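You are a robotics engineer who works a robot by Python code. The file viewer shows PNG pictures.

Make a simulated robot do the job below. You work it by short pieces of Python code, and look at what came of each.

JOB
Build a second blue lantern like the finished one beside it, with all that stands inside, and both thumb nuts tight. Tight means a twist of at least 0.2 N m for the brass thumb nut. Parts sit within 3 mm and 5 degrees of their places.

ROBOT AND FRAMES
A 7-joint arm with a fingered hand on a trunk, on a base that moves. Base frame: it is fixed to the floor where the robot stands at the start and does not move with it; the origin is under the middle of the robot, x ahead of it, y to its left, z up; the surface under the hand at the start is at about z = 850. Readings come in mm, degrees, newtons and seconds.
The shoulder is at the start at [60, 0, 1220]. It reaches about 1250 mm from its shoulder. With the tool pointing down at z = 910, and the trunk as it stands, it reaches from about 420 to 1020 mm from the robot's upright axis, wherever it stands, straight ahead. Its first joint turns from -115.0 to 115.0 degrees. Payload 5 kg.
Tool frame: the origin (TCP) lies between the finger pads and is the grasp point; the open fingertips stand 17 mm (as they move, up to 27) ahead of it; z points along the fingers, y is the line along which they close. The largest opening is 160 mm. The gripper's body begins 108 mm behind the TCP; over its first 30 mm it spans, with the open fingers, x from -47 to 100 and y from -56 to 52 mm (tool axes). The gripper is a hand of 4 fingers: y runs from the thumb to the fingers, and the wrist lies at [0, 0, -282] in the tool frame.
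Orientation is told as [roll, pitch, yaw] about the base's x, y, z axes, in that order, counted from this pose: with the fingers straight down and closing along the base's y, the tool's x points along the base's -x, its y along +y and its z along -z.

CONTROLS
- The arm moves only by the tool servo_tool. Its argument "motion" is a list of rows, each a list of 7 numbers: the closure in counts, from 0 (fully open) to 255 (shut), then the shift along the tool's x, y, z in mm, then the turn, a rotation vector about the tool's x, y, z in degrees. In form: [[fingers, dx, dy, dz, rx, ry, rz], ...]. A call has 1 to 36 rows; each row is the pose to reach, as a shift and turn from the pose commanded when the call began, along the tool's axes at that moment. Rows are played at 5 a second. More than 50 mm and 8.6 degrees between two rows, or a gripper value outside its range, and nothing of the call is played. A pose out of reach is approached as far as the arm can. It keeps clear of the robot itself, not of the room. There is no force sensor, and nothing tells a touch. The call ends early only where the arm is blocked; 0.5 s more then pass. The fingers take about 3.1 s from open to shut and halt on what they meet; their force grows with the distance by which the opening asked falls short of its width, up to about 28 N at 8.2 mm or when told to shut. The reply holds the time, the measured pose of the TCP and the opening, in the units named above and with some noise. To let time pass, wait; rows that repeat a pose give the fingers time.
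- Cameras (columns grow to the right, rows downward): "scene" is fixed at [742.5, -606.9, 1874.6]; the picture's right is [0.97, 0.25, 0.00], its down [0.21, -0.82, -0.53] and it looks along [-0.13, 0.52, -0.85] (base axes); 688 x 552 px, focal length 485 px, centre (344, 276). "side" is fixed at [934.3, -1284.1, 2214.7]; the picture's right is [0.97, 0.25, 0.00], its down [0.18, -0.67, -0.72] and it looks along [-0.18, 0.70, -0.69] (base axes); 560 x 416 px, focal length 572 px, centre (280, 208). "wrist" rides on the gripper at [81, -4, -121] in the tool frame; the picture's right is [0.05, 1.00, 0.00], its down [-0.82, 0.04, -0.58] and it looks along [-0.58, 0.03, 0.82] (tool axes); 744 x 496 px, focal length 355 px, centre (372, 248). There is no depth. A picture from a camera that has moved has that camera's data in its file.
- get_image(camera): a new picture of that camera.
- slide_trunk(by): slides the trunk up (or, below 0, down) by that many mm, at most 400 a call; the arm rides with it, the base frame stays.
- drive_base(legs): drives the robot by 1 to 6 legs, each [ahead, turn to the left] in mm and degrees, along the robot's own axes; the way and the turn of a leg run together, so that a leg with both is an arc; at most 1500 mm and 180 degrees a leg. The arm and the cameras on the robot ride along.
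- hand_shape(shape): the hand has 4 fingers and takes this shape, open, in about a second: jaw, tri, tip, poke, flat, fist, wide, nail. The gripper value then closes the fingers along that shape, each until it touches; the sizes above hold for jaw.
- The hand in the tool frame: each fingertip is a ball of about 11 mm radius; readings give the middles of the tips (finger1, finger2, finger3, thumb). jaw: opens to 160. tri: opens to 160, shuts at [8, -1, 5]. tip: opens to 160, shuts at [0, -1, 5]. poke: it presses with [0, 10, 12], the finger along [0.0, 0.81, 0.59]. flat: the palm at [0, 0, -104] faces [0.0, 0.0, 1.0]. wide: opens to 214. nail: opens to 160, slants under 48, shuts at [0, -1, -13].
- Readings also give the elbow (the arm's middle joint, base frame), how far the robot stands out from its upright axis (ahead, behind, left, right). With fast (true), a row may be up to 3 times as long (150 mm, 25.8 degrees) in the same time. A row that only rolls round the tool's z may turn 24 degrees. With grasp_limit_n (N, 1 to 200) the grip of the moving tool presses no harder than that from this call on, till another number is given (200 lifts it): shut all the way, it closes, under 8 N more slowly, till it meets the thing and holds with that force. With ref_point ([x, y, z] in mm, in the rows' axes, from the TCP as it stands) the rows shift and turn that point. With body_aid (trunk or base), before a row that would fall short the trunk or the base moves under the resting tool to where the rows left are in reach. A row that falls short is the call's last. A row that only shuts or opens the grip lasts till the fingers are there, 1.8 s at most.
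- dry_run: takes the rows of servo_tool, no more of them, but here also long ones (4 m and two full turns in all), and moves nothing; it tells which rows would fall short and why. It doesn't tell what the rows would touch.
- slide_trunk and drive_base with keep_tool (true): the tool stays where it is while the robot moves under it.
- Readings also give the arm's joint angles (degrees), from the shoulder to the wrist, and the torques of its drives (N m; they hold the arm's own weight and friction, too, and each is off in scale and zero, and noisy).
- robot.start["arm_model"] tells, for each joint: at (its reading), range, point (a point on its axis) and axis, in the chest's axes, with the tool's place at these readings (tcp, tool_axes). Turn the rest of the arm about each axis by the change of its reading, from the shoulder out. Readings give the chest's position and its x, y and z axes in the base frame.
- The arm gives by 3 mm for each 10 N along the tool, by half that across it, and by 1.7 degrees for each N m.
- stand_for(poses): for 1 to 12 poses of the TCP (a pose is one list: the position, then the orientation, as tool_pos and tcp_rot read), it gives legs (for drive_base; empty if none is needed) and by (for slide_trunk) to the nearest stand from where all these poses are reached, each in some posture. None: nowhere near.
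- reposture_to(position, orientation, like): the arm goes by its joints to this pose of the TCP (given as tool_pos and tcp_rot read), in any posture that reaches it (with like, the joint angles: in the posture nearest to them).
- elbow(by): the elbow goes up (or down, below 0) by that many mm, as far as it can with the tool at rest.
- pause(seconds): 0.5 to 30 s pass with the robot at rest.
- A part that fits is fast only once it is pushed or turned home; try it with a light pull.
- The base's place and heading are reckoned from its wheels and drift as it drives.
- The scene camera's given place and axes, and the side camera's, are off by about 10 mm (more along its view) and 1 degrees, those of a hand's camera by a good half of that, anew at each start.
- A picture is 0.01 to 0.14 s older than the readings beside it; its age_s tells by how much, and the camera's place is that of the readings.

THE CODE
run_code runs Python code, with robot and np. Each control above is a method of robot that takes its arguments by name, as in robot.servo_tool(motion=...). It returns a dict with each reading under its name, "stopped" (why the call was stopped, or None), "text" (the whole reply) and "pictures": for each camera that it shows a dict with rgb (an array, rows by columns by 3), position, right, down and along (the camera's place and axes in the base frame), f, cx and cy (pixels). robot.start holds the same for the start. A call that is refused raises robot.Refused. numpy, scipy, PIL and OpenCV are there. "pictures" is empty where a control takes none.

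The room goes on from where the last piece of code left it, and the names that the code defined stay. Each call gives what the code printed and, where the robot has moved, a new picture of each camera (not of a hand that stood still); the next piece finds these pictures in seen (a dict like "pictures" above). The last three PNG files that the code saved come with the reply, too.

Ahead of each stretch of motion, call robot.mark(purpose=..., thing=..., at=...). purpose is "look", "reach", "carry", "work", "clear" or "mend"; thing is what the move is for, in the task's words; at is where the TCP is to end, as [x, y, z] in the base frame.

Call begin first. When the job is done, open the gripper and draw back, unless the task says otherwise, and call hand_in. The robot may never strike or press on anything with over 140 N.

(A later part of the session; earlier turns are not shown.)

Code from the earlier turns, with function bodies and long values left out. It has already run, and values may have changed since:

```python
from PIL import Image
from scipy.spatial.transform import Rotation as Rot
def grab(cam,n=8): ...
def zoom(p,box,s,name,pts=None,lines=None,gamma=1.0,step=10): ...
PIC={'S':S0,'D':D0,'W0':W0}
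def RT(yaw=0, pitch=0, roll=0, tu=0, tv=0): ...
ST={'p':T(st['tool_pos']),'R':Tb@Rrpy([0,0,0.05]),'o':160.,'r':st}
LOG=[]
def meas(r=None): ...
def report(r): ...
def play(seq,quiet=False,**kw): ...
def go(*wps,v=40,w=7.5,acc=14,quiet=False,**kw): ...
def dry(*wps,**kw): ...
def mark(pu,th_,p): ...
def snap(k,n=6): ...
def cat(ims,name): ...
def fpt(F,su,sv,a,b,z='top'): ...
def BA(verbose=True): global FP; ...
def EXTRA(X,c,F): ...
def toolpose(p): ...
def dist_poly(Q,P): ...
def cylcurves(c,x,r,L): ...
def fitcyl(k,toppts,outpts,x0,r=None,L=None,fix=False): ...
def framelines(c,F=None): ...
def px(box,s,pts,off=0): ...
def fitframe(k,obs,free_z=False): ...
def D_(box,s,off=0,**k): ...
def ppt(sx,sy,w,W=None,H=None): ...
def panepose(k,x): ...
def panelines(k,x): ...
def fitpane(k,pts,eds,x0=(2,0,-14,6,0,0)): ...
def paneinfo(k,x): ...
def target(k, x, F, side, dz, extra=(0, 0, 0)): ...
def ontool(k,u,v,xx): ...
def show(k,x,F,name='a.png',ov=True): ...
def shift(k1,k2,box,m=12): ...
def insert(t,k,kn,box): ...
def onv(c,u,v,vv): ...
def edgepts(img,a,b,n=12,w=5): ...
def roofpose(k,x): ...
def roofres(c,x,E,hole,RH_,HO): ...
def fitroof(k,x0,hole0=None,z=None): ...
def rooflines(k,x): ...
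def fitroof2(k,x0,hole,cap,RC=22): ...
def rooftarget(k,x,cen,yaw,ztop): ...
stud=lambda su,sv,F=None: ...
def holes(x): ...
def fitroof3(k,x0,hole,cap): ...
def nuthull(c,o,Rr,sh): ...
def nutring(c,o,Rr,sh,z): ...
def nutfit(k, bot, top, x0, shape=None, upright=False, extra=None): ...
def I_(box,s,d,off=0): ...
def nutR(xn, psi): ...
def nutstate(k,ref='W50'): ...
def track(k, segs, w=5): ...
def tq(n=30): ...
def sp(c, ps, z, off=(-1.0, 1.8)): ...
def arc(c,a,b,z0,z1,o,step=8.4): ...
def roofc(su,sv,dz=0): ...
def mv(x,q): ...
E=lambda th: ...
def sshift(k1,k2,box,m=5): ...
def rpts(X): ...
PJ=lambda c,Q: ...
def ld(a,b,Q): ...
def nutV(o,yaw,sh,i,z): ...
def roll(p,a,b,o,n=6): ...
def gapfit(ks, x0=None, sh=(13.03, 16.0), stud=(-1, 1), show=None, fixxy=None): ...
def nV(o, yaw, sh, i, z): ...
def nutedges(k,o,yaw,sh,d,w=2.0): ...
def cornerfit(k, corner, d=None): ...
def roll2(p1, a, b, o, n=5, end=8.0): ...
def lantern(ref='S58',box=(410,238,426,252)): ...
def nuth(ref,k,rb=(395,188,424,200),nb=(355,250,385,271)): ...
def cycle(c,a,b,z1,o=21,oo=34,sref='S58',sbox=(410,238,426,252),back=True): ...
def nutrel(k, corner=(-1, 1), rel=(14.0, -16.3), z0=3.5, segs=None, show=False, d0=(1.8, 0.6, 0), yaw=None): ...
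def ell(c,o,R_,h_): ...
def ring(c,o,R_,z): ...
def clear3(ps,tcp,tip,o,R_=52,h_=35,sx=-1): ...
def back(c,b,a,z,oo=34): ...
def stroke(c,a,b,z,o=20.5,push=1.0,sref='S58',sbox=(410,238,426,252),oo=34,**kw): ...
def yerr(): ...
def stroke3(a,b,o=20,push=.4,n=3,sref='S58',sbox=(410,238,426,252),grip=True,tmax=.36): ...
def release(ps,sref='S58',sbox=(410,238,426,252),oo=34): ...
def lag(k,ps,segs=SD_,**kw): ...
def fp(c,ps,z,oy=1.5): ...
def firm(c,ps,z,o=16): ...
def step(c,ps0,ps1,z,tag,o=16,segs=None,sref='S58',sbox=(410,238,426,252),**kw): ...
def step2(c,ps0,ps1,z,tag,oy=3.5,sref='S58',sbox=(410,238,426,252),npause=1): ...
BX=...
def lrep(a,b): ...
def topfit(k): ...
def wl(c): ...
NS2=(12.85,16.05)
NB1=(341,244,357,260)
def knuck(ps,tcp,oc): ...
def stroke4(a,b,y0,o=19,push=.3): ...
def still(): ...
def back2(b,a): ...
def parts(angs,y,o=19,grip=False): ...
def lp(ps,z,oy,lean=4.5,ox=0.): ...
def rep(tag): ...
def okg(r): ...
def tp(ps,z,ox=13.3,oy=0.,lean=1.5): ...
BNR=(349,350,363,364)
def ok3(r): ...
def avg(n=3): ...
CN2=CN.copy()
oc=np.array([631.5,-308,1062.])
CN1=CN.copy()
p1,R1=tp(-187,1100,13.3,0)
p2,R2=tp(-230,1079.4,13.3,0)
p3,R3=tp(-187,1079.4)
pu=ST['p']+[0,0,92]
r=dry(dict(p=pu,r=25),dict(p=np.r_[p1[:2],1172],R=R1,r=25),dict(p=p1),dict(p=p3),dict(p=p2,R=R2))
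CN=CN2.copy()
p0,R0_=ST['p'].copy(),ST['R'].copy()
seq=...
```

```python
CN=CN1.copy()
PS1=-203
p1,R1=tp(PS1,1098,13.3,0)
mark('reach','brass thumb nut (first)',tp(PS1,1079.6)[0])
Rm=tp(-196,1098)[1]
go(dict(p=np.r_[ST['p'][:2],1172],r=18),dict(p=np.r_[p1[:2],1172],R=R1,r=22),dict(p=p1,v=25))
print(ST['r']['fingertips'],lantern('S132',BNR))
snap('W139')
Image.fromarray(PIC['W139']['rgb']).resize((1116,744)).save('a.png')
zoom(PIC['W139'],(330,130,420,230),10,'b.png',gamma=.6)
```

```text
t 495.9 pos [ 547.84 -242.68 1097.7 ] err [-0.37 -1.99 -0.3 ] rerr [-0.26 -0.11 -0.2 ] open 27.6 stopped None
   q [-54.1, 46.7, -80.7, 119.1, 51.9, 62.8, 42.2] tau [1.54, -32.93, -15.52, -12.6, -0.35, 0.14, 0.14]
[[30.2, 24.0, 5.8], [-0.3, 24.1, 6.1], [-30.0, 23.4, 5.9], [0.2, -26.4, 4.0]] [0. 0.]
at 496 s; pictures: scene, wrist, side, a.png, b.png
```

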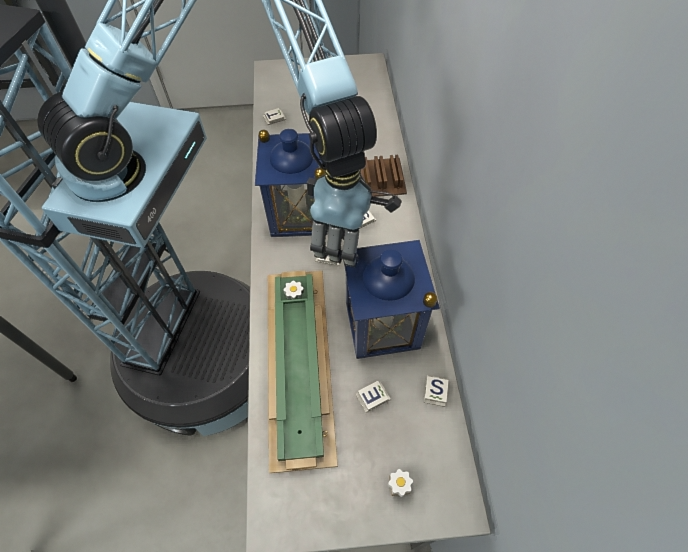

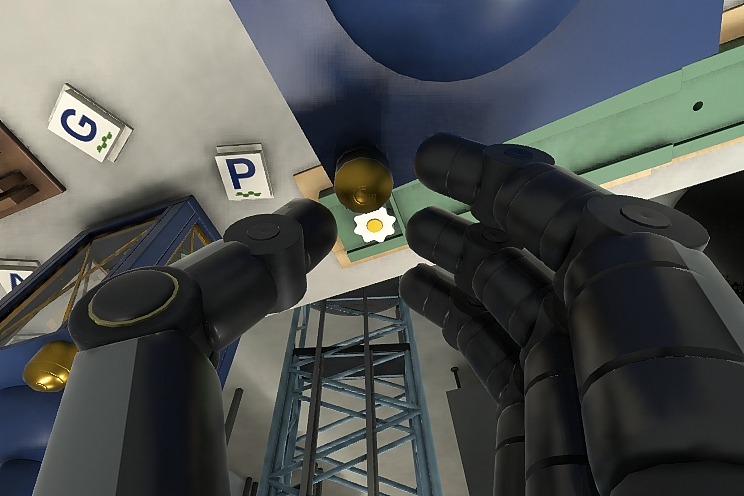

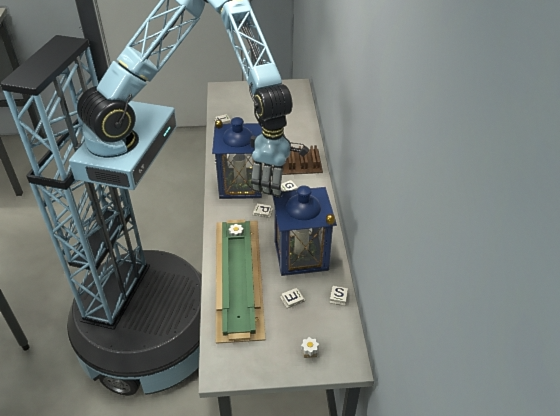

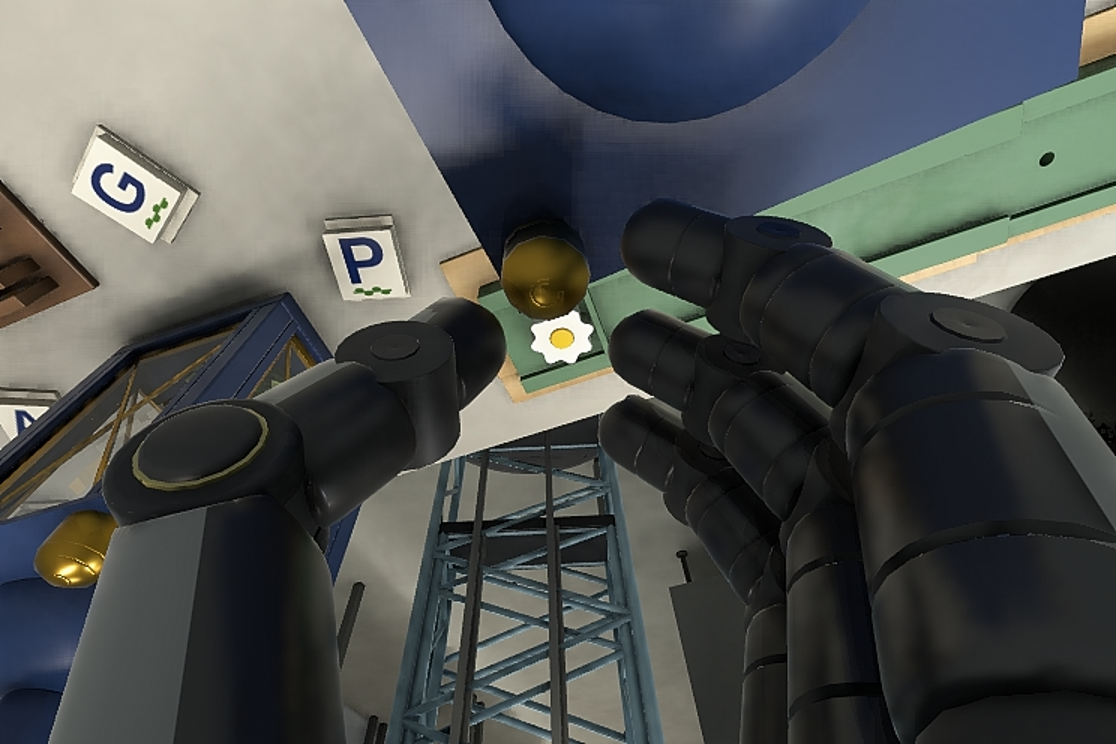

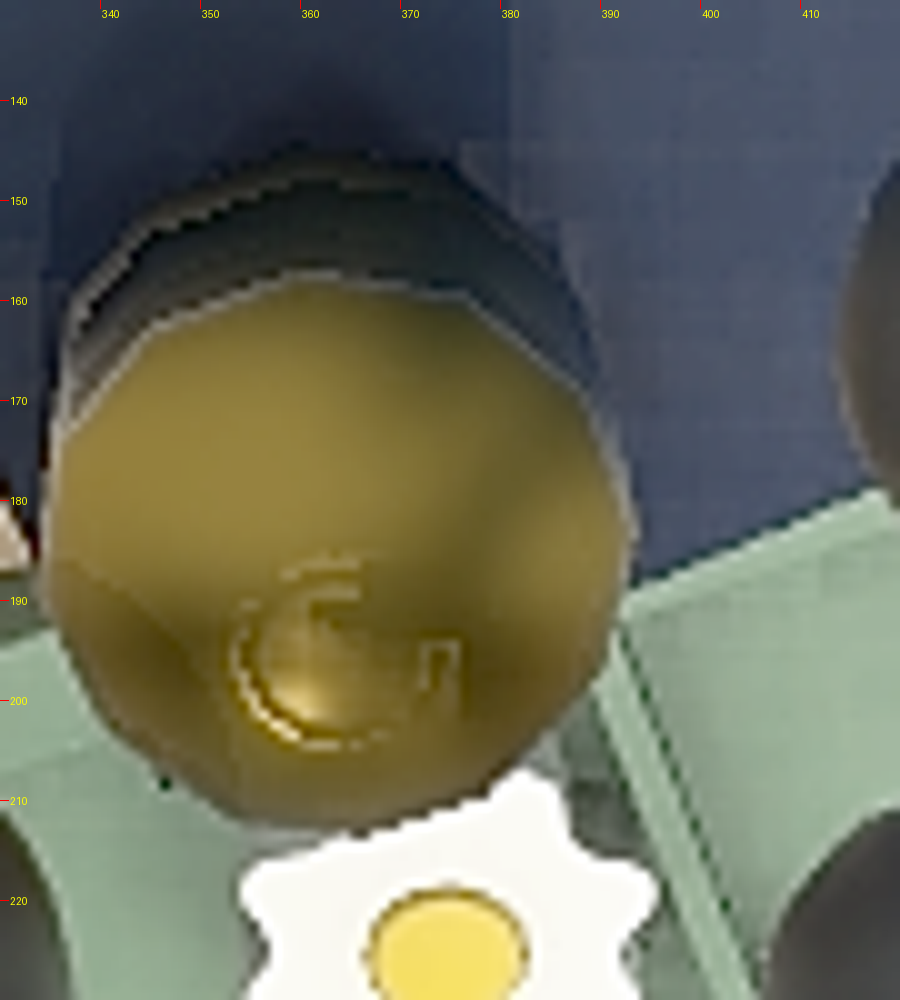

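```python
x,L=nutfit('W139',{-2:(336.8,161),-1:(345,150),0:(359.5,144.7),1:(375,146.3)},{-2:(336.5,174),-1:(345,162.8),0:(360,157.5),1:(376.5,159.5),2:(388.5,169.5),3:(393.5,184)},[13,-3,36,0,0,5],NS2,upright=True)
x139=x
a=zoom(PIC['W139'],(330,130,420,230),8,None,lines=L,gamma=.6)
b=zoom(PIC['W138'],(330,130,420,230),8,None,gamma=.6)
cat([a,b],'a.png')
print(NS2)
```

```text
W139 nut [12.62 -4.89 37.69  1.59 -0.11  7.26 12.85 16.05] sd [0.43 0.1  1.09 0.02 0.02 0.52] max 3.0045255310069763 
   base [ 562.53 -244.41 1060.22] up [ 0. -0.]
(12.85, 16.05)
at 496 s; pictures: a.png
```

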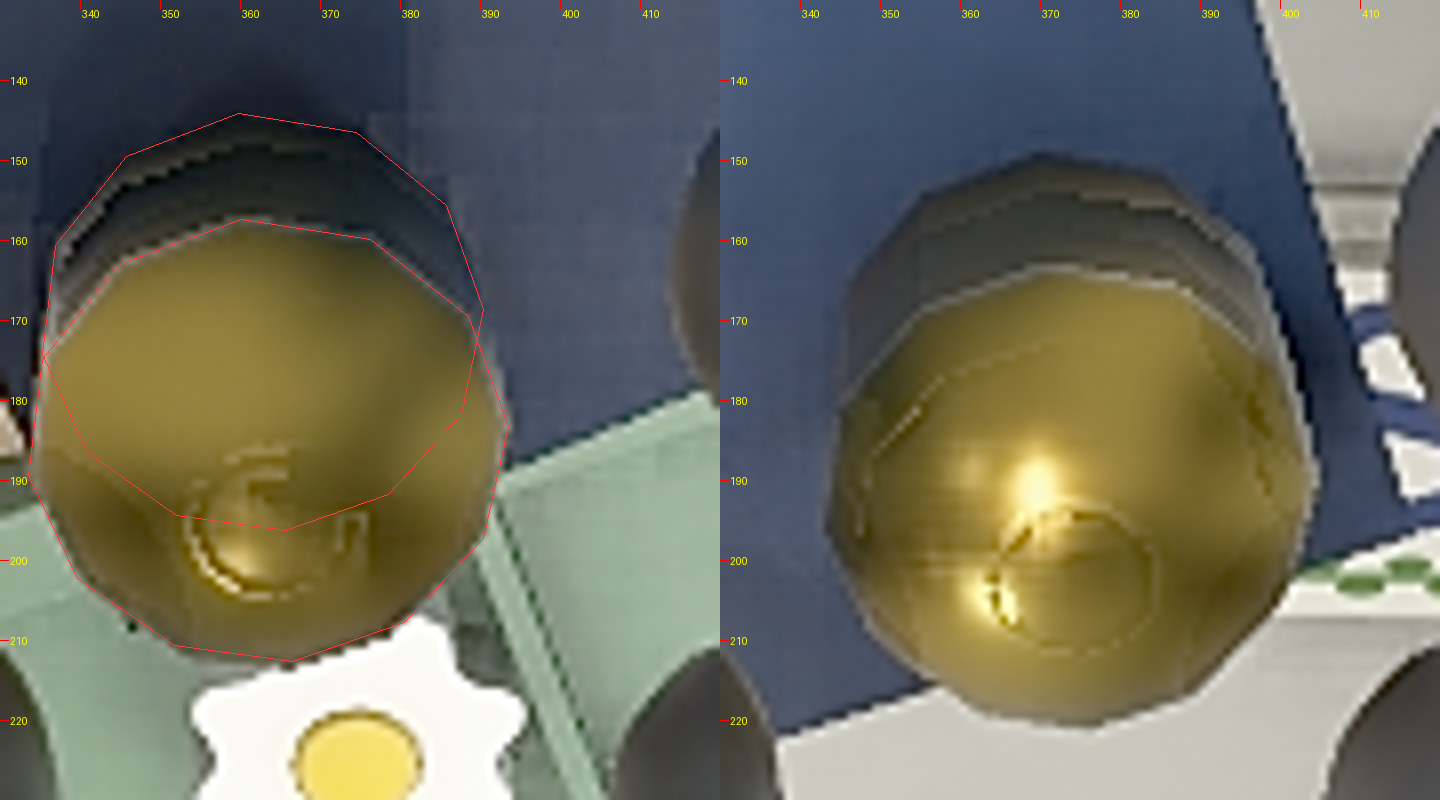

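```python
b8={-2:(345.5,166),-1:(355,154.2),0:(370,149),1:(386,151),2:(396.8,161)};t8={-2:(344.8,181),-1:(354.5,168.8),0:(370.5,163.3),1:(387.5,165.5),2:(399.5,176),3:(404.5,190.5)}
b9={-2:(336.8,161),-1:(345,150),0:(359.5,144.7),1:(375,146.3)};t9={-2:(336.5,174),-1:(345,162.8),0:(360,157.5),1:(376.5,159.5),2:(388.5,169.5),3:(393.5,184)}
xa,La=nutfit('W138',b8,t8,[13,-1,31,0,0,5],NS2,upright=True)
xa,La=nutfit('W138',b8,t8,[13,-1,31,0,0,5],NS2,upright=True,extra=lambda x,p,R:[(x[2]-31.1)/.05])
xb,Lb=nutfit('W139',b9,t9,[13,-3,36,0,0,5],NS2,upright=True,extra=lambda x,p,R:[(x[2]-35.8)/.05])
cat([zoom(PIC['W139'],(330,130,420,230),8,None,lines=Lb,gamma=.6),zoom(PIC['W138'],(330,130,420,230),8,None,lines=La,gamma=.6)],'a.png')
for k,x in(('W138',xa),('W139',xb)):
    p,R=PIC[k]['cmd'];print(k,'cmd-frame nut',p+R@x[:3],'meas pose',PIC[k]['pose'][0],toolpose(PIC[k])[0])
# earlier heights of the plate seen at this corner: finger touches
print([ (l[0]['p'].round(1),l[0]['o']) for l in LOG if abs(l[0]['p'][0]-560)<15 and l[0]['p'][2]<1080.5][-12:])
```

```text
W138 nut [13.17 -0.67 30.68  1.27  0.13  7.74 12.85 16.05] sd [0.38 0.09 0.91 0.02 0.02 0.38] max 2.626784337286381 
   base [ 703.94 -369.14 1062.69] up [-0.  0.]
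W138 nut [13.   -0.66 31.1   1.27  0.13  7.74 12.85 16.05] sd [0.07 0.09 0.05 0.02 0.02 0.38] max 2.7153442906481473 
   base [ 703.91 -369.31 1062.27] up [-0.  0.]
W139 nut [13.34 -4.9  35.8   1.59 -0.11  7.26 12.85 16.05] sd [0.09 0.12 0.05 0.02 0.02 0.54] max 3.9724640049020365 
   base [ 563.22 -244.63 1062.1 ] up [ 0. -0.]
W138 cmd-frame nut [ 702.64 -366.8  1061.89] meas pose [ 698.99 -381.45 1093.1 ] [ 699.88 -381.6  1093.4 ]
W139 cmd-frame nut [ 562.04 -242.26 1062.08] meas pose [ 547.84 -242.68 1097.7 ] [ 549.34 -242.97 1098.  ]
[(array([ 560.3, -244.9, 1079. ]), 34), (array([ 560.3, -244.9, 1079.2]), 34), (array([ 560.9, -246.3, 1077.4]), 16), (array([ 560.7, -246.3, 1077.4]), 16), (array([ 560.5, -246.4, 1077.4]), 16), (array([ 560.3, -246.4, 1077.4]), 16), (array([ 560.1, -246.4, 1077.4]), 16), (array([ 560.1, -246.4, 1077.4]), 0), (array([ 559.5, -248.3, 1077.8]), 0), (array([ 559. , -248.2, 1077.8]), 0), (array([ 558.3, -248.6, 1077.8]), 0), (array([ 560.1, -245.3, 1078. ]), 44)]
at 496 s; pictures: a.png
```

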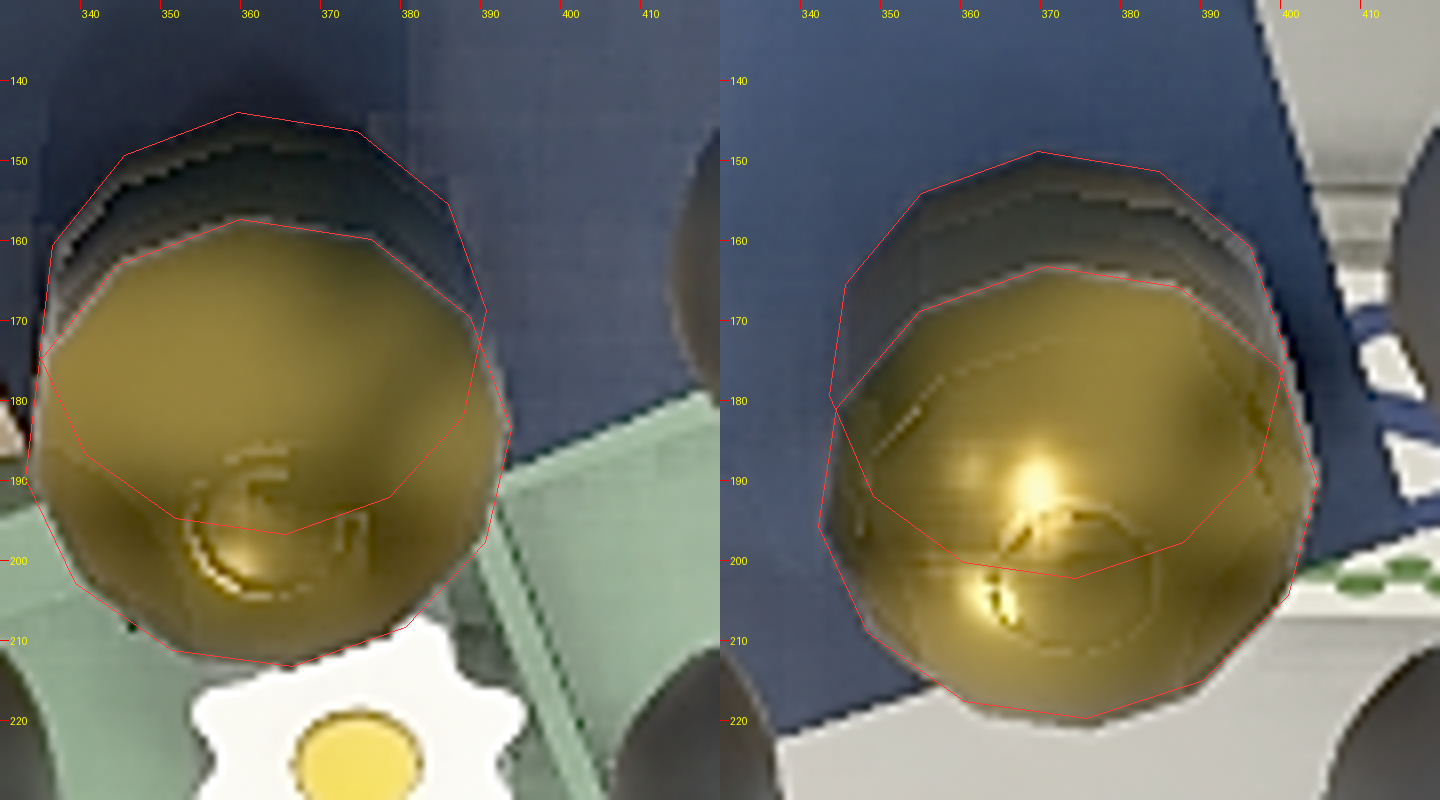

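```python
CN=np.array([561.8,-242.2]);OX,OY=13.2,0.
pa,Ra=tp(PS1,1090,OX,OY);pb,Rb=tp(PS1,1079.7,OX,OY)
mark('reach','brass thumb nut (first)',pb)
go(dict(p=pa,R=Ra,r=4),dict(p=pb),v=8,acc=4)
print(ST['r']['fingertips'],lantern('S132',BNR))
snap('W140')
cat([zoom(PIC['W140'],(330,140,420,245),8,None,gamma=.6),zoom(PIC['W133'],(330,140,420,245),8,None,gamma=.6)],'a.png')
print(PIC['W133']['cmd'][0],PIC['W134']['cmd'][0],PIC['W135']['cmd'][0],PIC['W133']['tips'],PIC['W134']['tips'],PIC['W135']['tips'])
```

```text
t 497.3 pos [ 549.58 -239.47 1080.1 ] err [-0.12 -2.54  0.4 ] rerr [-0.26 -0.11 -0.2 ] open 27.6 stopped None
   q [-53.6, 47.4, -78.7, 119.8, 53.4, 61.2, 41.8] tau [1.28, -34.23, -16.19, -12.68, -0.32, 0.28, 0.08]
[[30.2, 24.0, 5.8], [-0.3, 24.1, 6.1], [-30.0, 23.4, 5.9], [0.2, -26.4, 4.0]] [0. 0.]
[ 706.72 -379.84 1079.9 ] [ 705.72 -379.98 1079.7 ] [ 705.72 -379.98 1079.4 ] [[28.8, 24.6, 5.6], [0.1, 25.0, 6.9], [-29.8, 23.9, 6.3], [0.1, -27.4, 3.8]] [[29.6, 14.0, 3.9], [0.9, 18.3, 5.9], [-30.3, 10.9, 3.9], [-0.2, -17.2, 2.8]] [[30.1, 12.9, 4.9], [0.9, 18.3, 5.9], [-30.2, 5.2, 1.7], [0.0, -16.1, 3.5]]
at 497 s; pictures: scene, wrist, side, a.png
```

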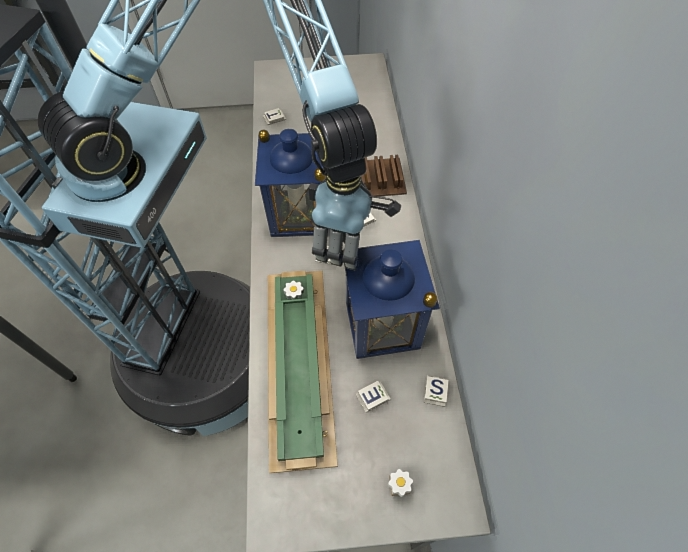

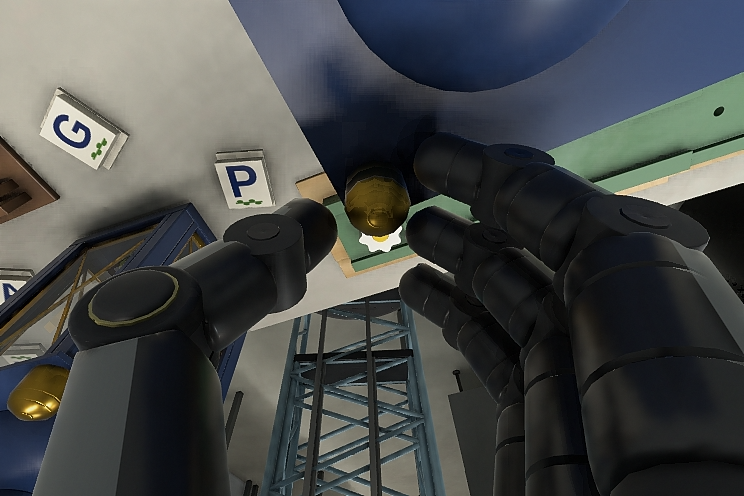

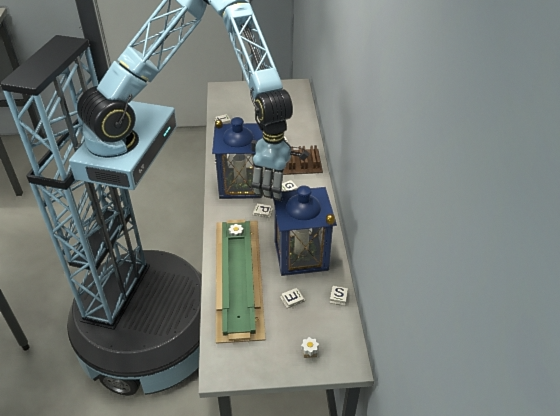

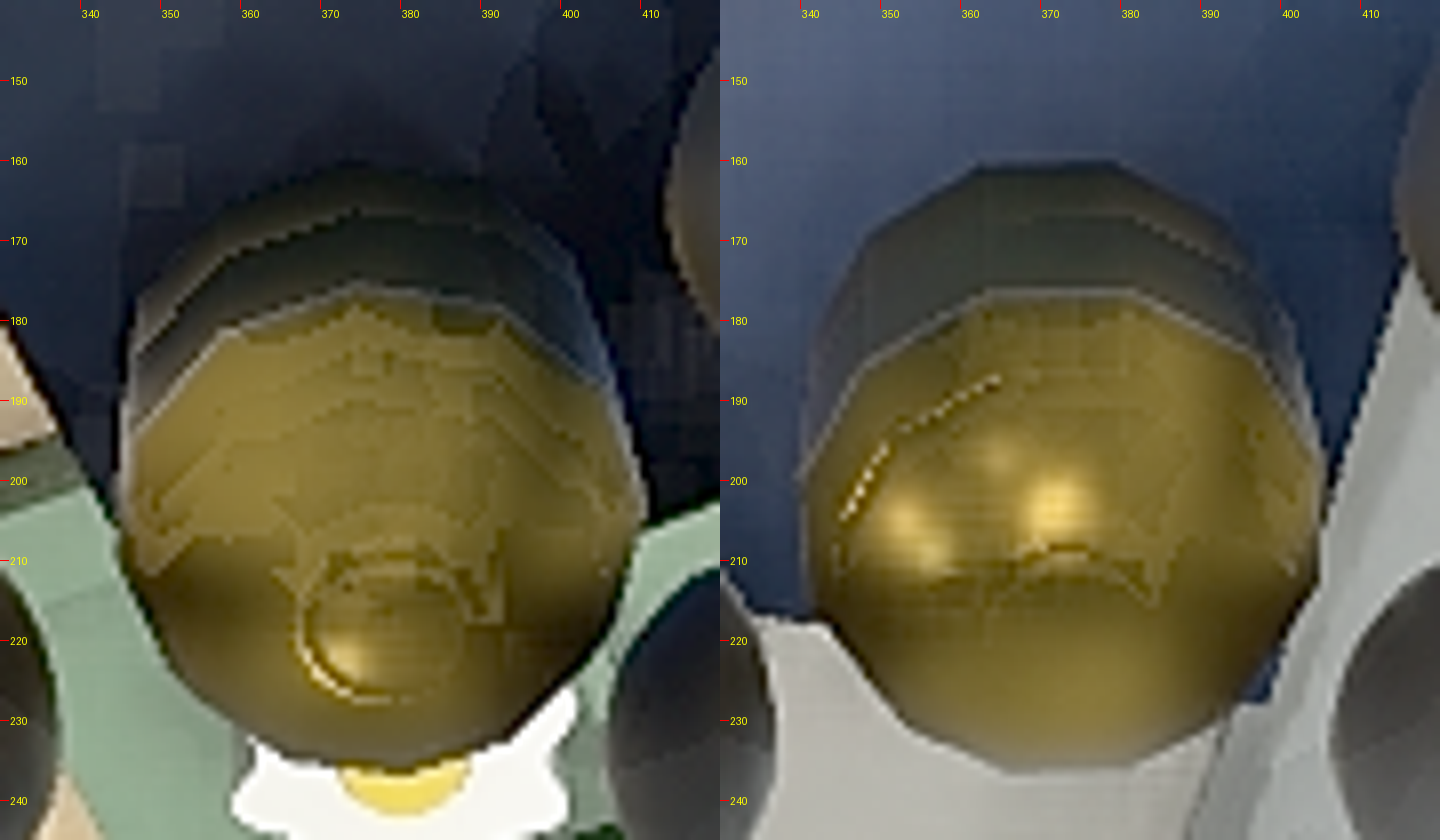

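```python
CN=CN+(RT(PS1)@np.array([0,.5,0]))[:2]
p,R=tp(PS1,1079.4,OX,OY)
mark('work','brass thumb nut (first)',tp(PS1-24,1079.2,OX,OY)[0])
play([(p,R,o) for o in(22,17,13,10)])
f=ST['r']['fingertips'];print(f,lantern('S132',BNR))
snap('W141')
if ok3(ST['r']):
    p,R=tp(PS1,1079.2,OX,OY);play([(p,R,4),(p,R,0)]);rep('n1 shut');snap('W142')
    cat([zoom(PIC[k],(310,120,450,260),5,None,gamma=.6) for k in('W141','W142')],'a.png')
```

```text
t 499.2 pos [ 549.66 -237.39 1079.6 ] err [0.16 0.01 0.2 ] rerr [-0.22 -0.01 -0.2 ] open 15.8 stopped None
   q [-53.6, 47.4, -78.7, 119.9, 53.4, 61.2, 41.8] tau [2.9, -34.0, -17.69, -13.5, -0.54, -0.6, 0.18]
[[30.0, 15.2, 4.4], [-0.1, 19.1, 5.8], [-30.5, 12.1, 3.9], [0.3, -17.4, 3.1]] [0. 0.]
t 499.8 pos [ 549.92 -236.95 1079.4 ] err [0.42 0.45 0.2 ] rerr [-0.22 -0.01 -0.2 ] open 14.2 stopped None
   q [-53.6, 47.4, -78.7, 119.9, 53.4, 61.2, 41.8] tau [3.01, -34.44, -18.35, -13.23, -0.57, -0.99, 0.08]
n1 shut tau7 0.08 tau2 -34.44 tau6 -0.99 err [0.4 0.4 0.2] rot [-0.2  0.1  0.2] [30.0, 15.2, 4.4] [-0.1, 19.1, 5.8] [-0.2, -14.7, 2.8] base [0. 0.] top [5.38 0.  ]
at 500 s; pictures: scene, wrist, side, a.png
```

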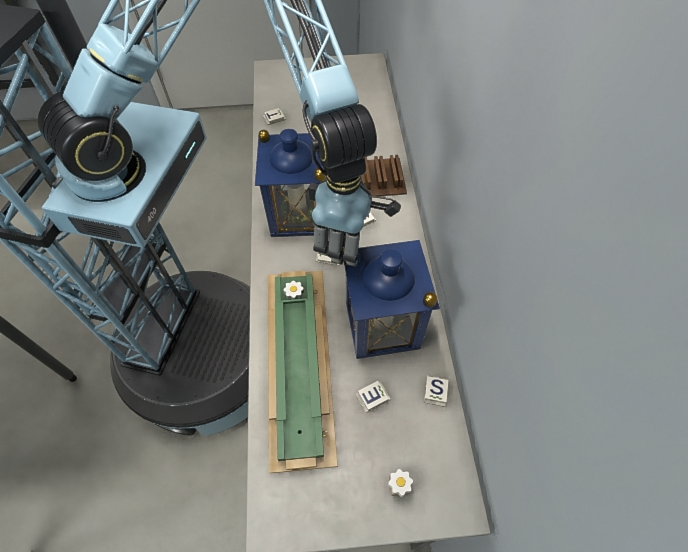

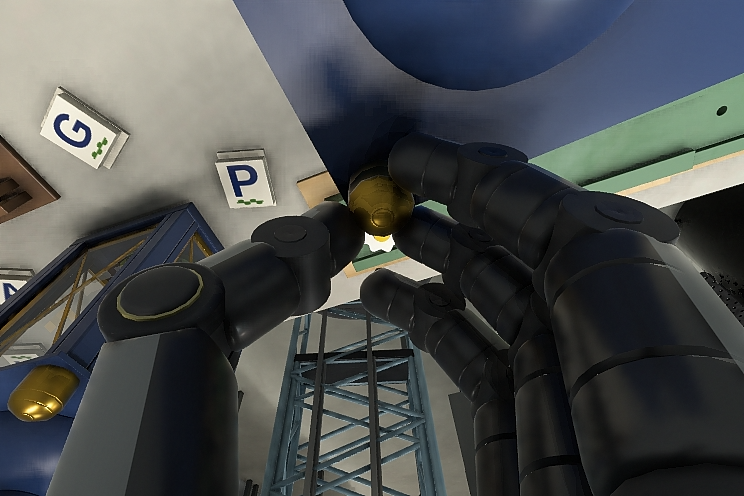

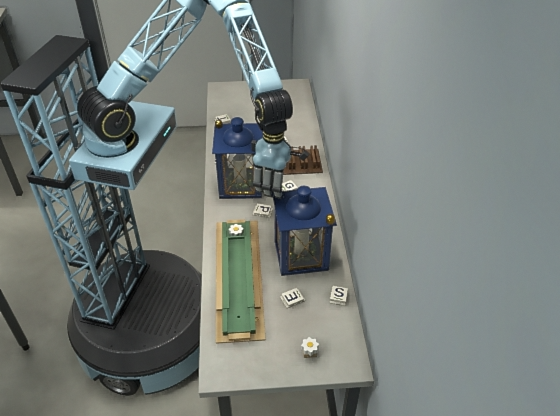

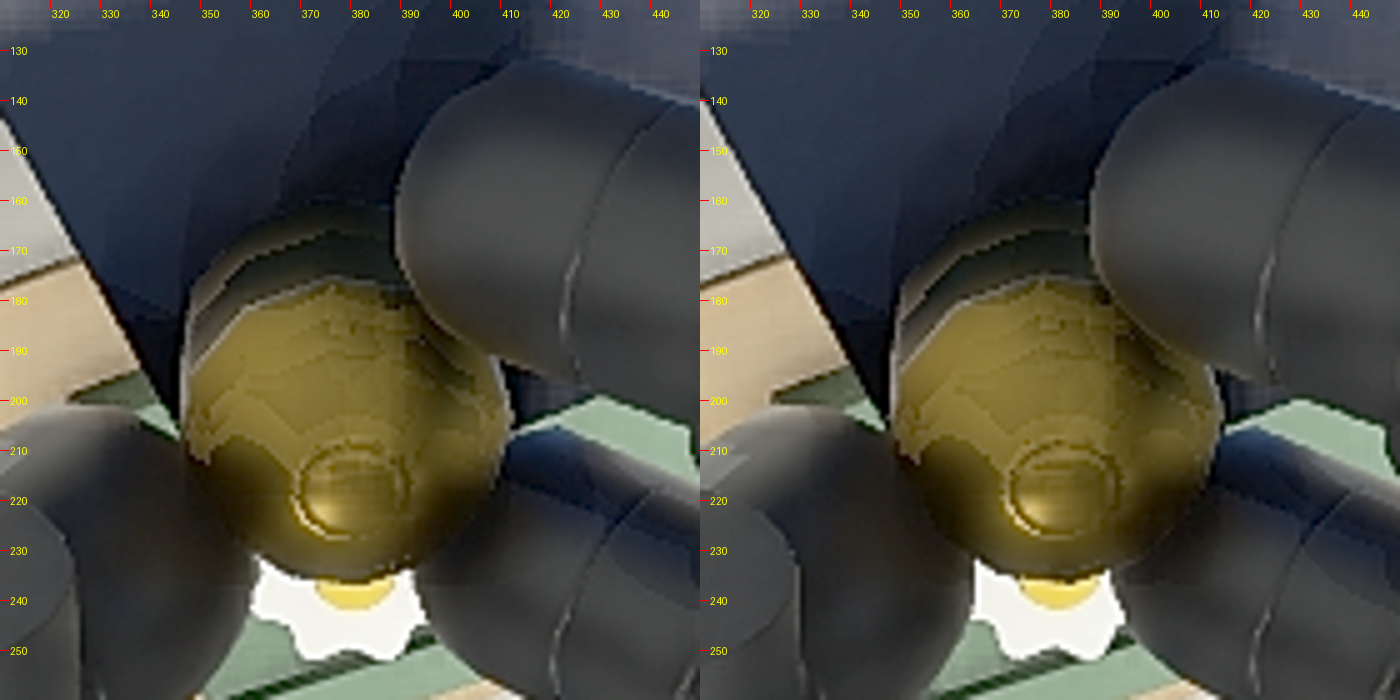

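```python
NB2=(422,291,438,309)
PIC['S142']=grab('scene',6)
def rep1(tag):
    r=ST['r'];p,R=meas(r);e=Rot.from_matrix(R@ST['R'].T).as_rotvec(degrees=True);t=r['joint torques'];f=r['fingertips']
    PIC['Sx']=grab('scene',3);b=np.array(sshift('S142','Sx',BNR,6)[:2]);u=np.array(sshift('S142','Sx',NB2,6)[:2])
    print(tag,'tau',t,'err',(p-ST['p']).round(1),'rot',e.round(1),f[0],f[1],f[3],'base',b,'top',u)
    return t[6],max(np.abs(b).max(),np.abs(u).max())
CN=CN+(RT(PS1)@np.array([0,1.,0]))[:2]
ps=PS1;KS=[]
for i,st in enumerate((5,5,4,4)):
    ps-=st;p,R=tp(ps,1079.2,OX,OY);play([(p,R,0)],True);t7,m=rep1(f'ps {ps}');k=f'W143s{i}';snap(k,4);KS.append(k)
    f=ST['r']['fingertips']
    if t7>=.45 or m>.45 or f[1][1]-f[3][1]<27.5:break
cat([zoom(PIC[k],(335,145,425,245),4,None,gamma=.6) for k in ['W142']+KS],'a.png')
```

```text
ps -208 tau [4.93, -34.32, -18.53, -12.04, -0.81, -1.18, 0.1] err [ 0.7 -1.3  0. ] rot [-0.1  0.   0.3] [30.4, 14.1, 5.5] [0.4, 17.9, 5.6] [-0.2, -14.7, 2.8] base [0. 0.] top [0. 0.]
ps -213 tau [4.82, -33.45, -19.19, -12.35, -0.83, -1.41, 0.13] err [ 0.3  0.1 -1. ] rot [0.1 0.1 0.4] [30.6, 12.4, 3.8] [0.4, 17.9, 5.6] [-0.2, -14.7, 2.8] base [0. 0.] top [0. 0.]
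ps -217 tau [4.22, -34.29, -19.73, -12.46, -0.59, -1.6, 0.27] err [ 0.2 -0.4  0.1] rot [0.3 0.2 0.3] [30.6, 12.4, 3.8] [0.4, 17.9, 5.6] [-0.2, -14.7, 2.8] base [0. 0.] top [0. 0.]
ps -221 tau [4.2, -34.74, -18.36, -11.9, -0.58, -0.49, 0.26] err [0.1 0.3 0. ] rot [0.2 0.4 0.6] [30.6, 12.4, 3.8] [0.4, 17.9, 5.6] [0.1, -13.8, 2.4] base [0. 0.] top [0. 0.]
at 502 s; pictures: scene, wrist, side, a.png
```

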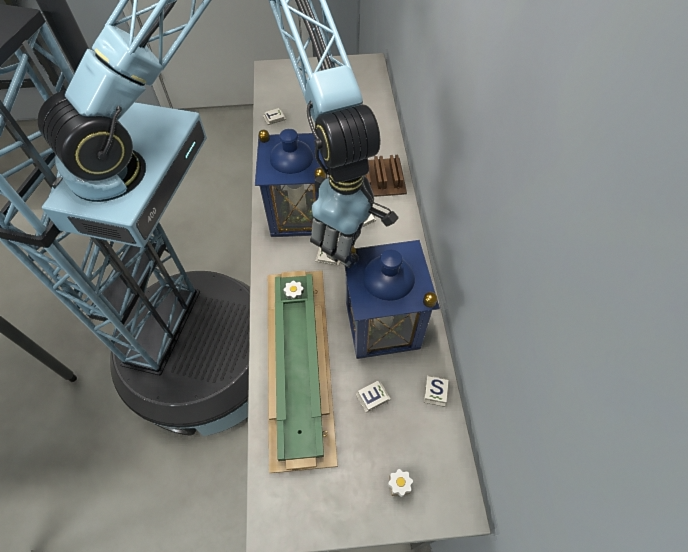

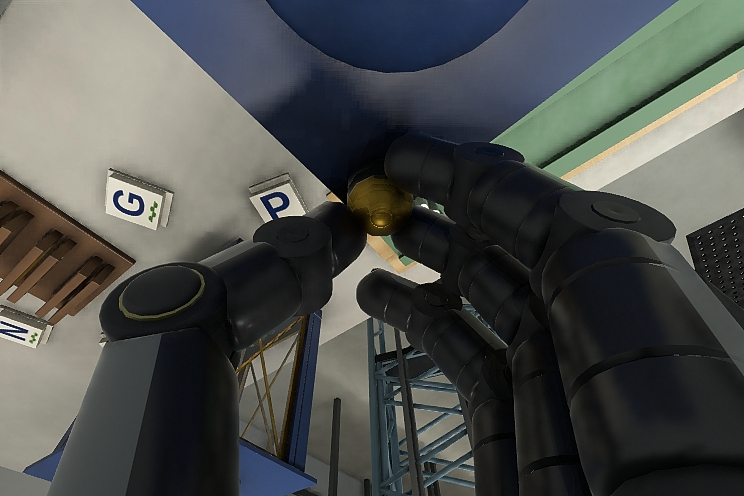

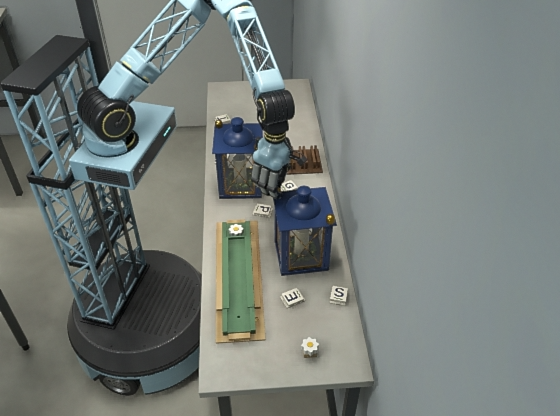

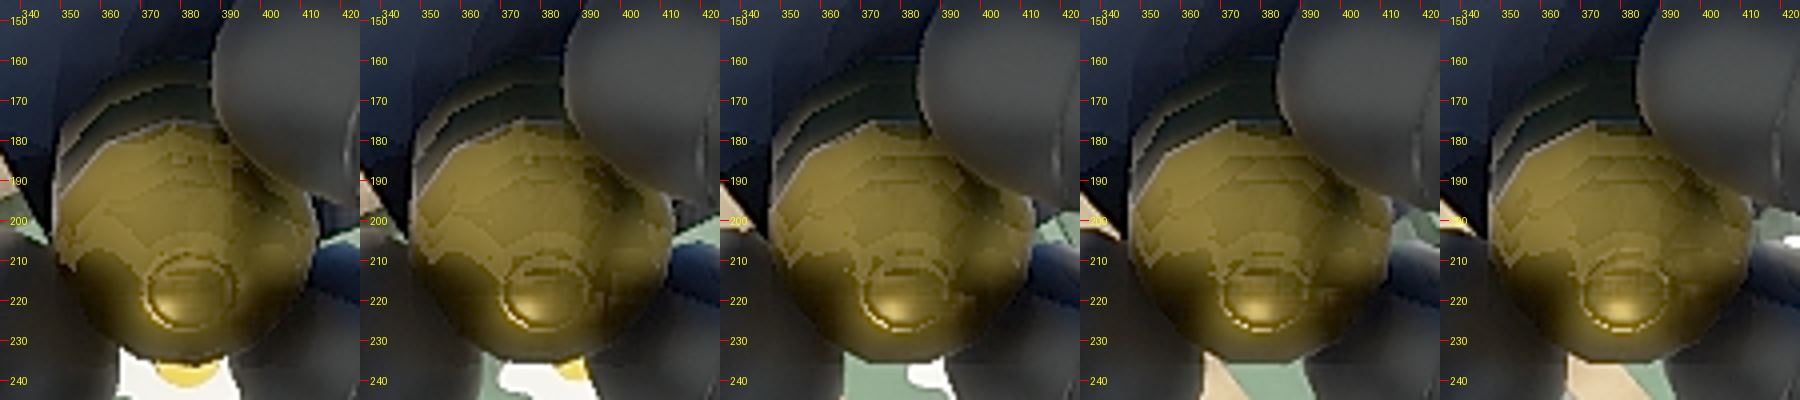

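```python
KS=['W143s3']
mark('work','brass thumb nut (first)',tp(ps-16,1079.2,OX,OY)[0])
for i,st in enumerate((4,4,4,4)):
    ps-=st;p,R=tp(ps,1079.2,OX,OY);play([(p,R,0)],True);t7,m=rep1(f'ps {ps}');k=f'W144s{i}';snap(k,4);KS.append(k)
    f=ST['r']['fingertips']
    if t7>=.52 or m>.45 or f[1][1]-f[3][1]<27.5:break
cat([zoom(PIC[k],(335,145,425,245),4,None,gamma=.6) for k in KS],'a.png')
```

```text
ps -225 tau [4.54, -34.9, -19.13, -9.84, -1.08, -0.98, 0.36] err [ 0.9 -0.5  0.3] rot [ 0.  -0.1  0.5] [30.4, 13.9, 3.9] [0.4, 17.9, 5.6] [0.1, -13.8, 2.4] base [0. 0.] top [0. 0.]
ps -229 tau [5.43, -34.01, -19.96, -10.66, -1.38, -1.41, 0.3] err [0.5 0.4 0.1] rot [ 0.2 -0.1  0.6] [30.4, 13.9, 3.9] [0.4, 17.9, 5.6] [0.1, -13.8, 2.4] base [0. 0.] top [0. 0.]
ps -233 tau [4.84, -35.15, -18.93, -10.37, -1.12, -1.07, 0.41] err [ 1.  -0.2 -0.2] rot [0.2 0.  0.3] [31.0, 12.9, 4.9] [0.4, 17.9, 5.6] [0.1, -13.8, 2.4] base [0. 0.] top [0. 0.]
ps -237 tau [5.27, -35.43, -20.16, -9.87, -1.2, -0.59, 0.52] err [ 1.5 -0.5  0. ] rot [-0.3  0.1  0.7] [31.0, 12.9, 4.9] [0.4, 17.9, 5.6] [0.1, -13.8, 2.4] base [0. 0.] top [0. 0.]
at 504 s; pictures: scene, wrist, side, a.png
```

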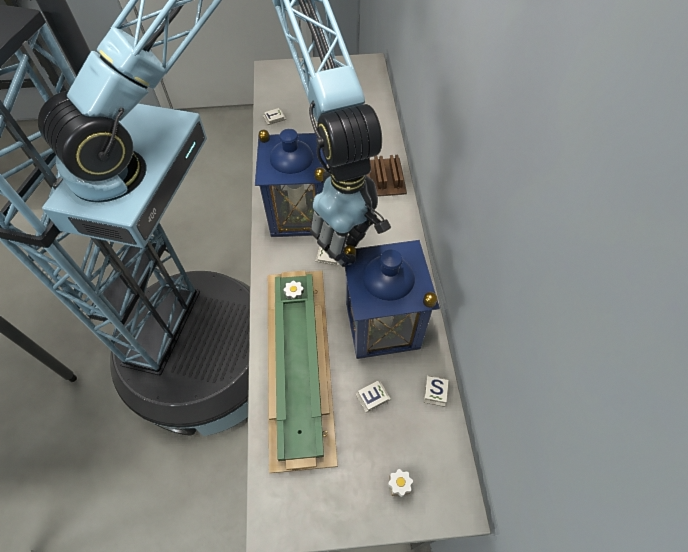

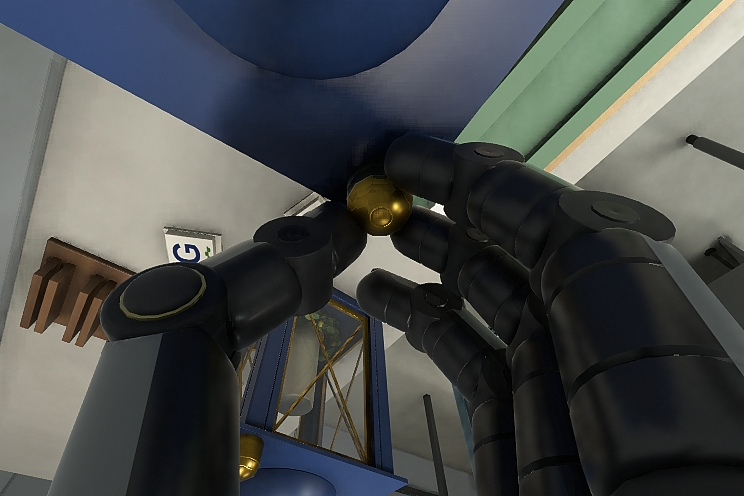

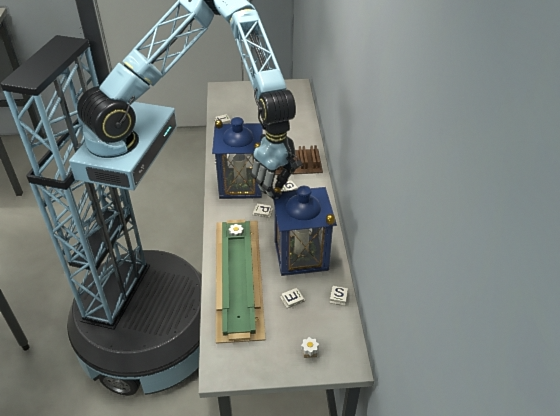

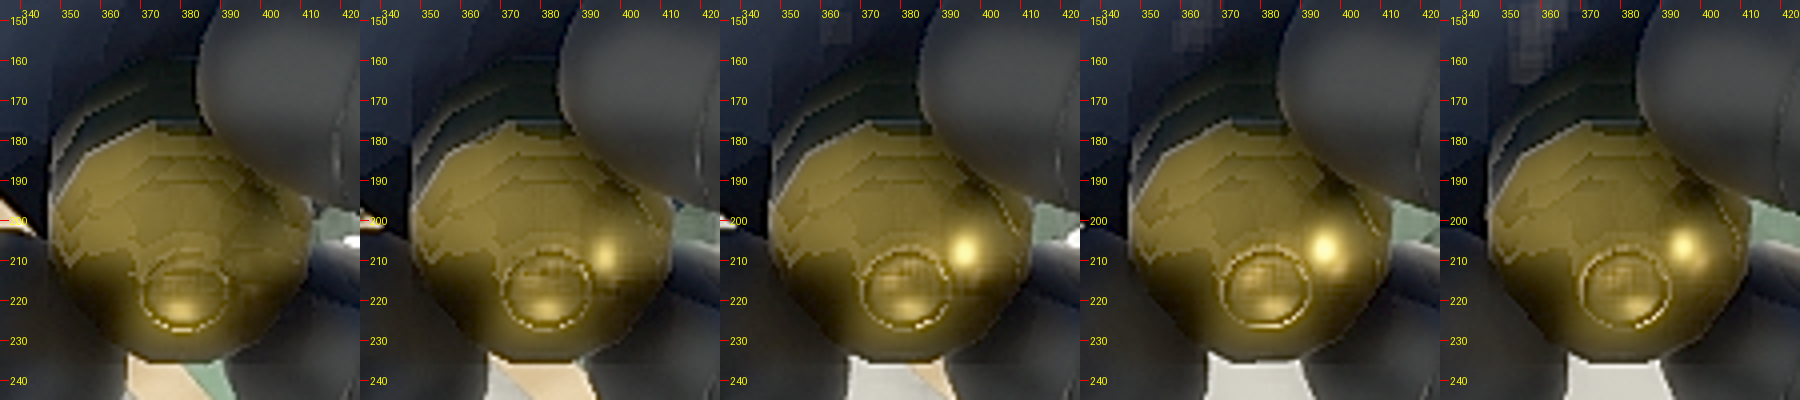

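```python
KS=['W144s3']
CN=CN+[.9,.9]
mark('work','brass thumb nut (first)',tp(ps-7,1079.2,OX,OY)[0])
for i,st in enumerate((3.5,3.5)):
    ps-=st;p,R=tp(ps,1079.2,OX,OY);play([(p,R,0)],True);t7,m=rep1(f'ps {ps}');k=f'W145s{i}';snap(k,4);KS.append(k)
    f=ST['r']['fingertips']
    if t7>=.6 or m>.45 or f[1][1]-f[3][1]<27.5:break
print(avg(3))
cat([zoom(PIC[k],(335,145,425,245),5,None,gamma=.6) for k in KS],'a.png')
```

```text
ps -240.5 tau [2.57, -35.88, -18.22, -10.61, -0.83, 0.29, 0.48] err [-0.8 -0.9  0.8] rot [0.  0.1 0.4] [29.8, 13.9, 5.0] [0.4, 17.9, 5.6] [0.1, -13.8, 2.4] base [0. 0.] top [0. 0.]
ps -244.0 tau [3.45, -35.95, -19.69, -10.09, -0.8, -0.34, 0.5] err [ 0.6 -1.4 -0.6] rot [0.2 0.3 0.6] [29.8, 13.9, 5.0] [0.4, 17.9, 5.6] [0.1, -13.8, 2.4] base [0. 0.] top [0. 0.]
    tau7 [0.52 0.5  0.44] mean all [  2.82 -36.52 -18.92 -10.34  -0.78  -0.33   0.49]
0.48666666666666664
at 507 s; pictures: scene, wrist, side, a.png
```

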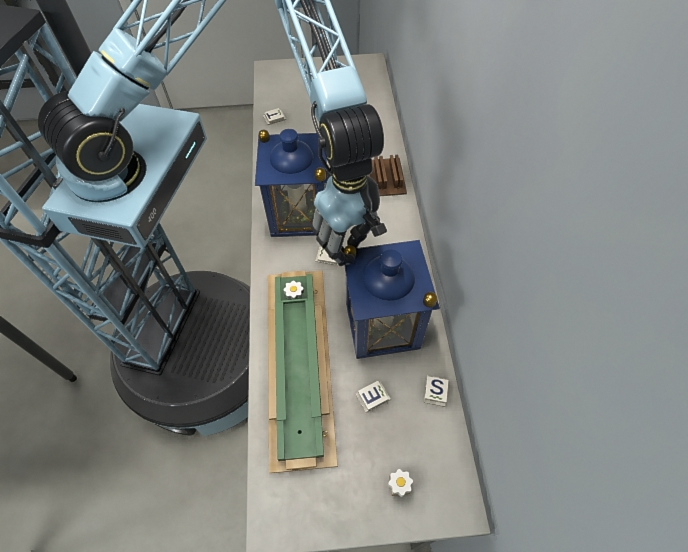

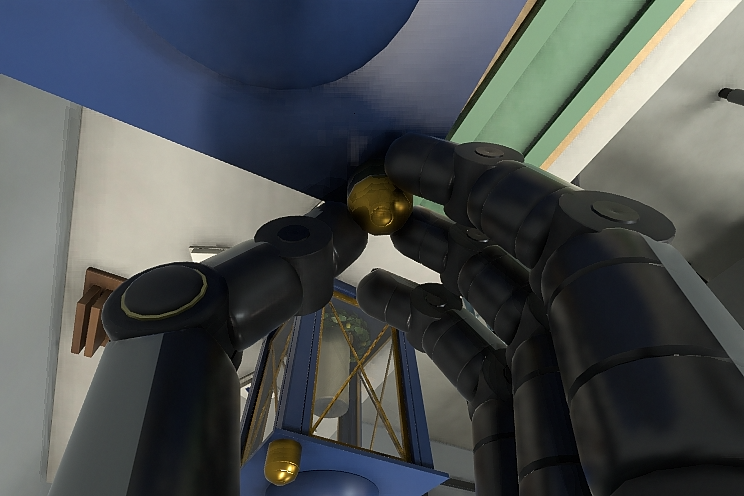

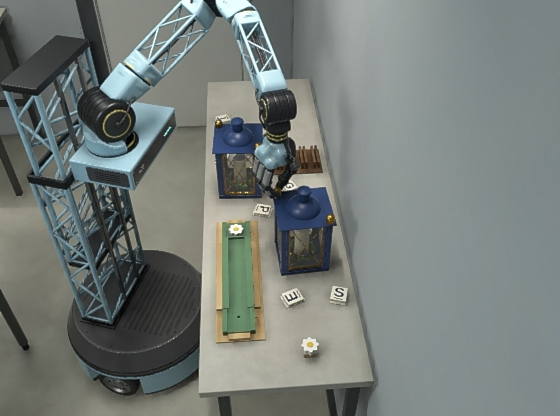

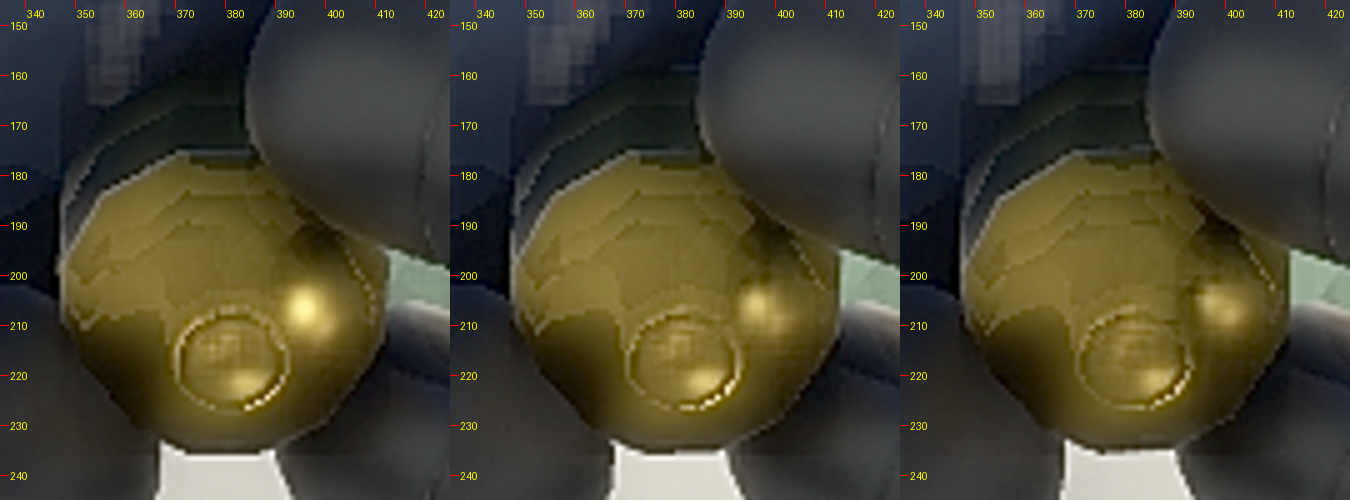

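```python
p0,R0_=ST['p'].copy(),ST['R'].copy()
mark('clear','brass thumb nut (first)',p0+[0,0,16])
seq=[(np.r_[p0[:2],z],R0_,o) for o,z in((6,1079.2),(12,1079.2),(17,1079.6),(21,1080.4),(25,1081.5),(28,1083),(28,1087),(28,1093))]
play(seq)
rep1('released')
snap('W146')
cat([zoom(PIC[k],(335,135,425,245),5,None,gamma=.6) for k in('W145s1','W146','W137','W138')],'a.png')
```

```text
t 509.5 pos [ 556.47 -232.96 1092.4 ] err [ 0.04 -2.2  -0.6 ] rerr [0.09 0.27 0.1 ] open 28.3 stopped None
   q [-55.1, 54.8, -85.4, 117.9, 57.9, 70.7, 79.4] tau [1.39, -35.66, -17.79, -12.15, -0.39, 0.38, 0.03]
released tau [1.39, -35.66, -17.79, -12.15, -0.39, 0.38, 0.03] err [ 0.  -2.2 -0.6] rot [0.1 0.3 0.1] [29.5, 24.0, 5.9] [-0.2, 25.0, 6.2] [0.3, -25.2, 3.5] base [0. 0.] top [0. 0.]
at 510 s; pictures: scene, wrist, side, a.png
```

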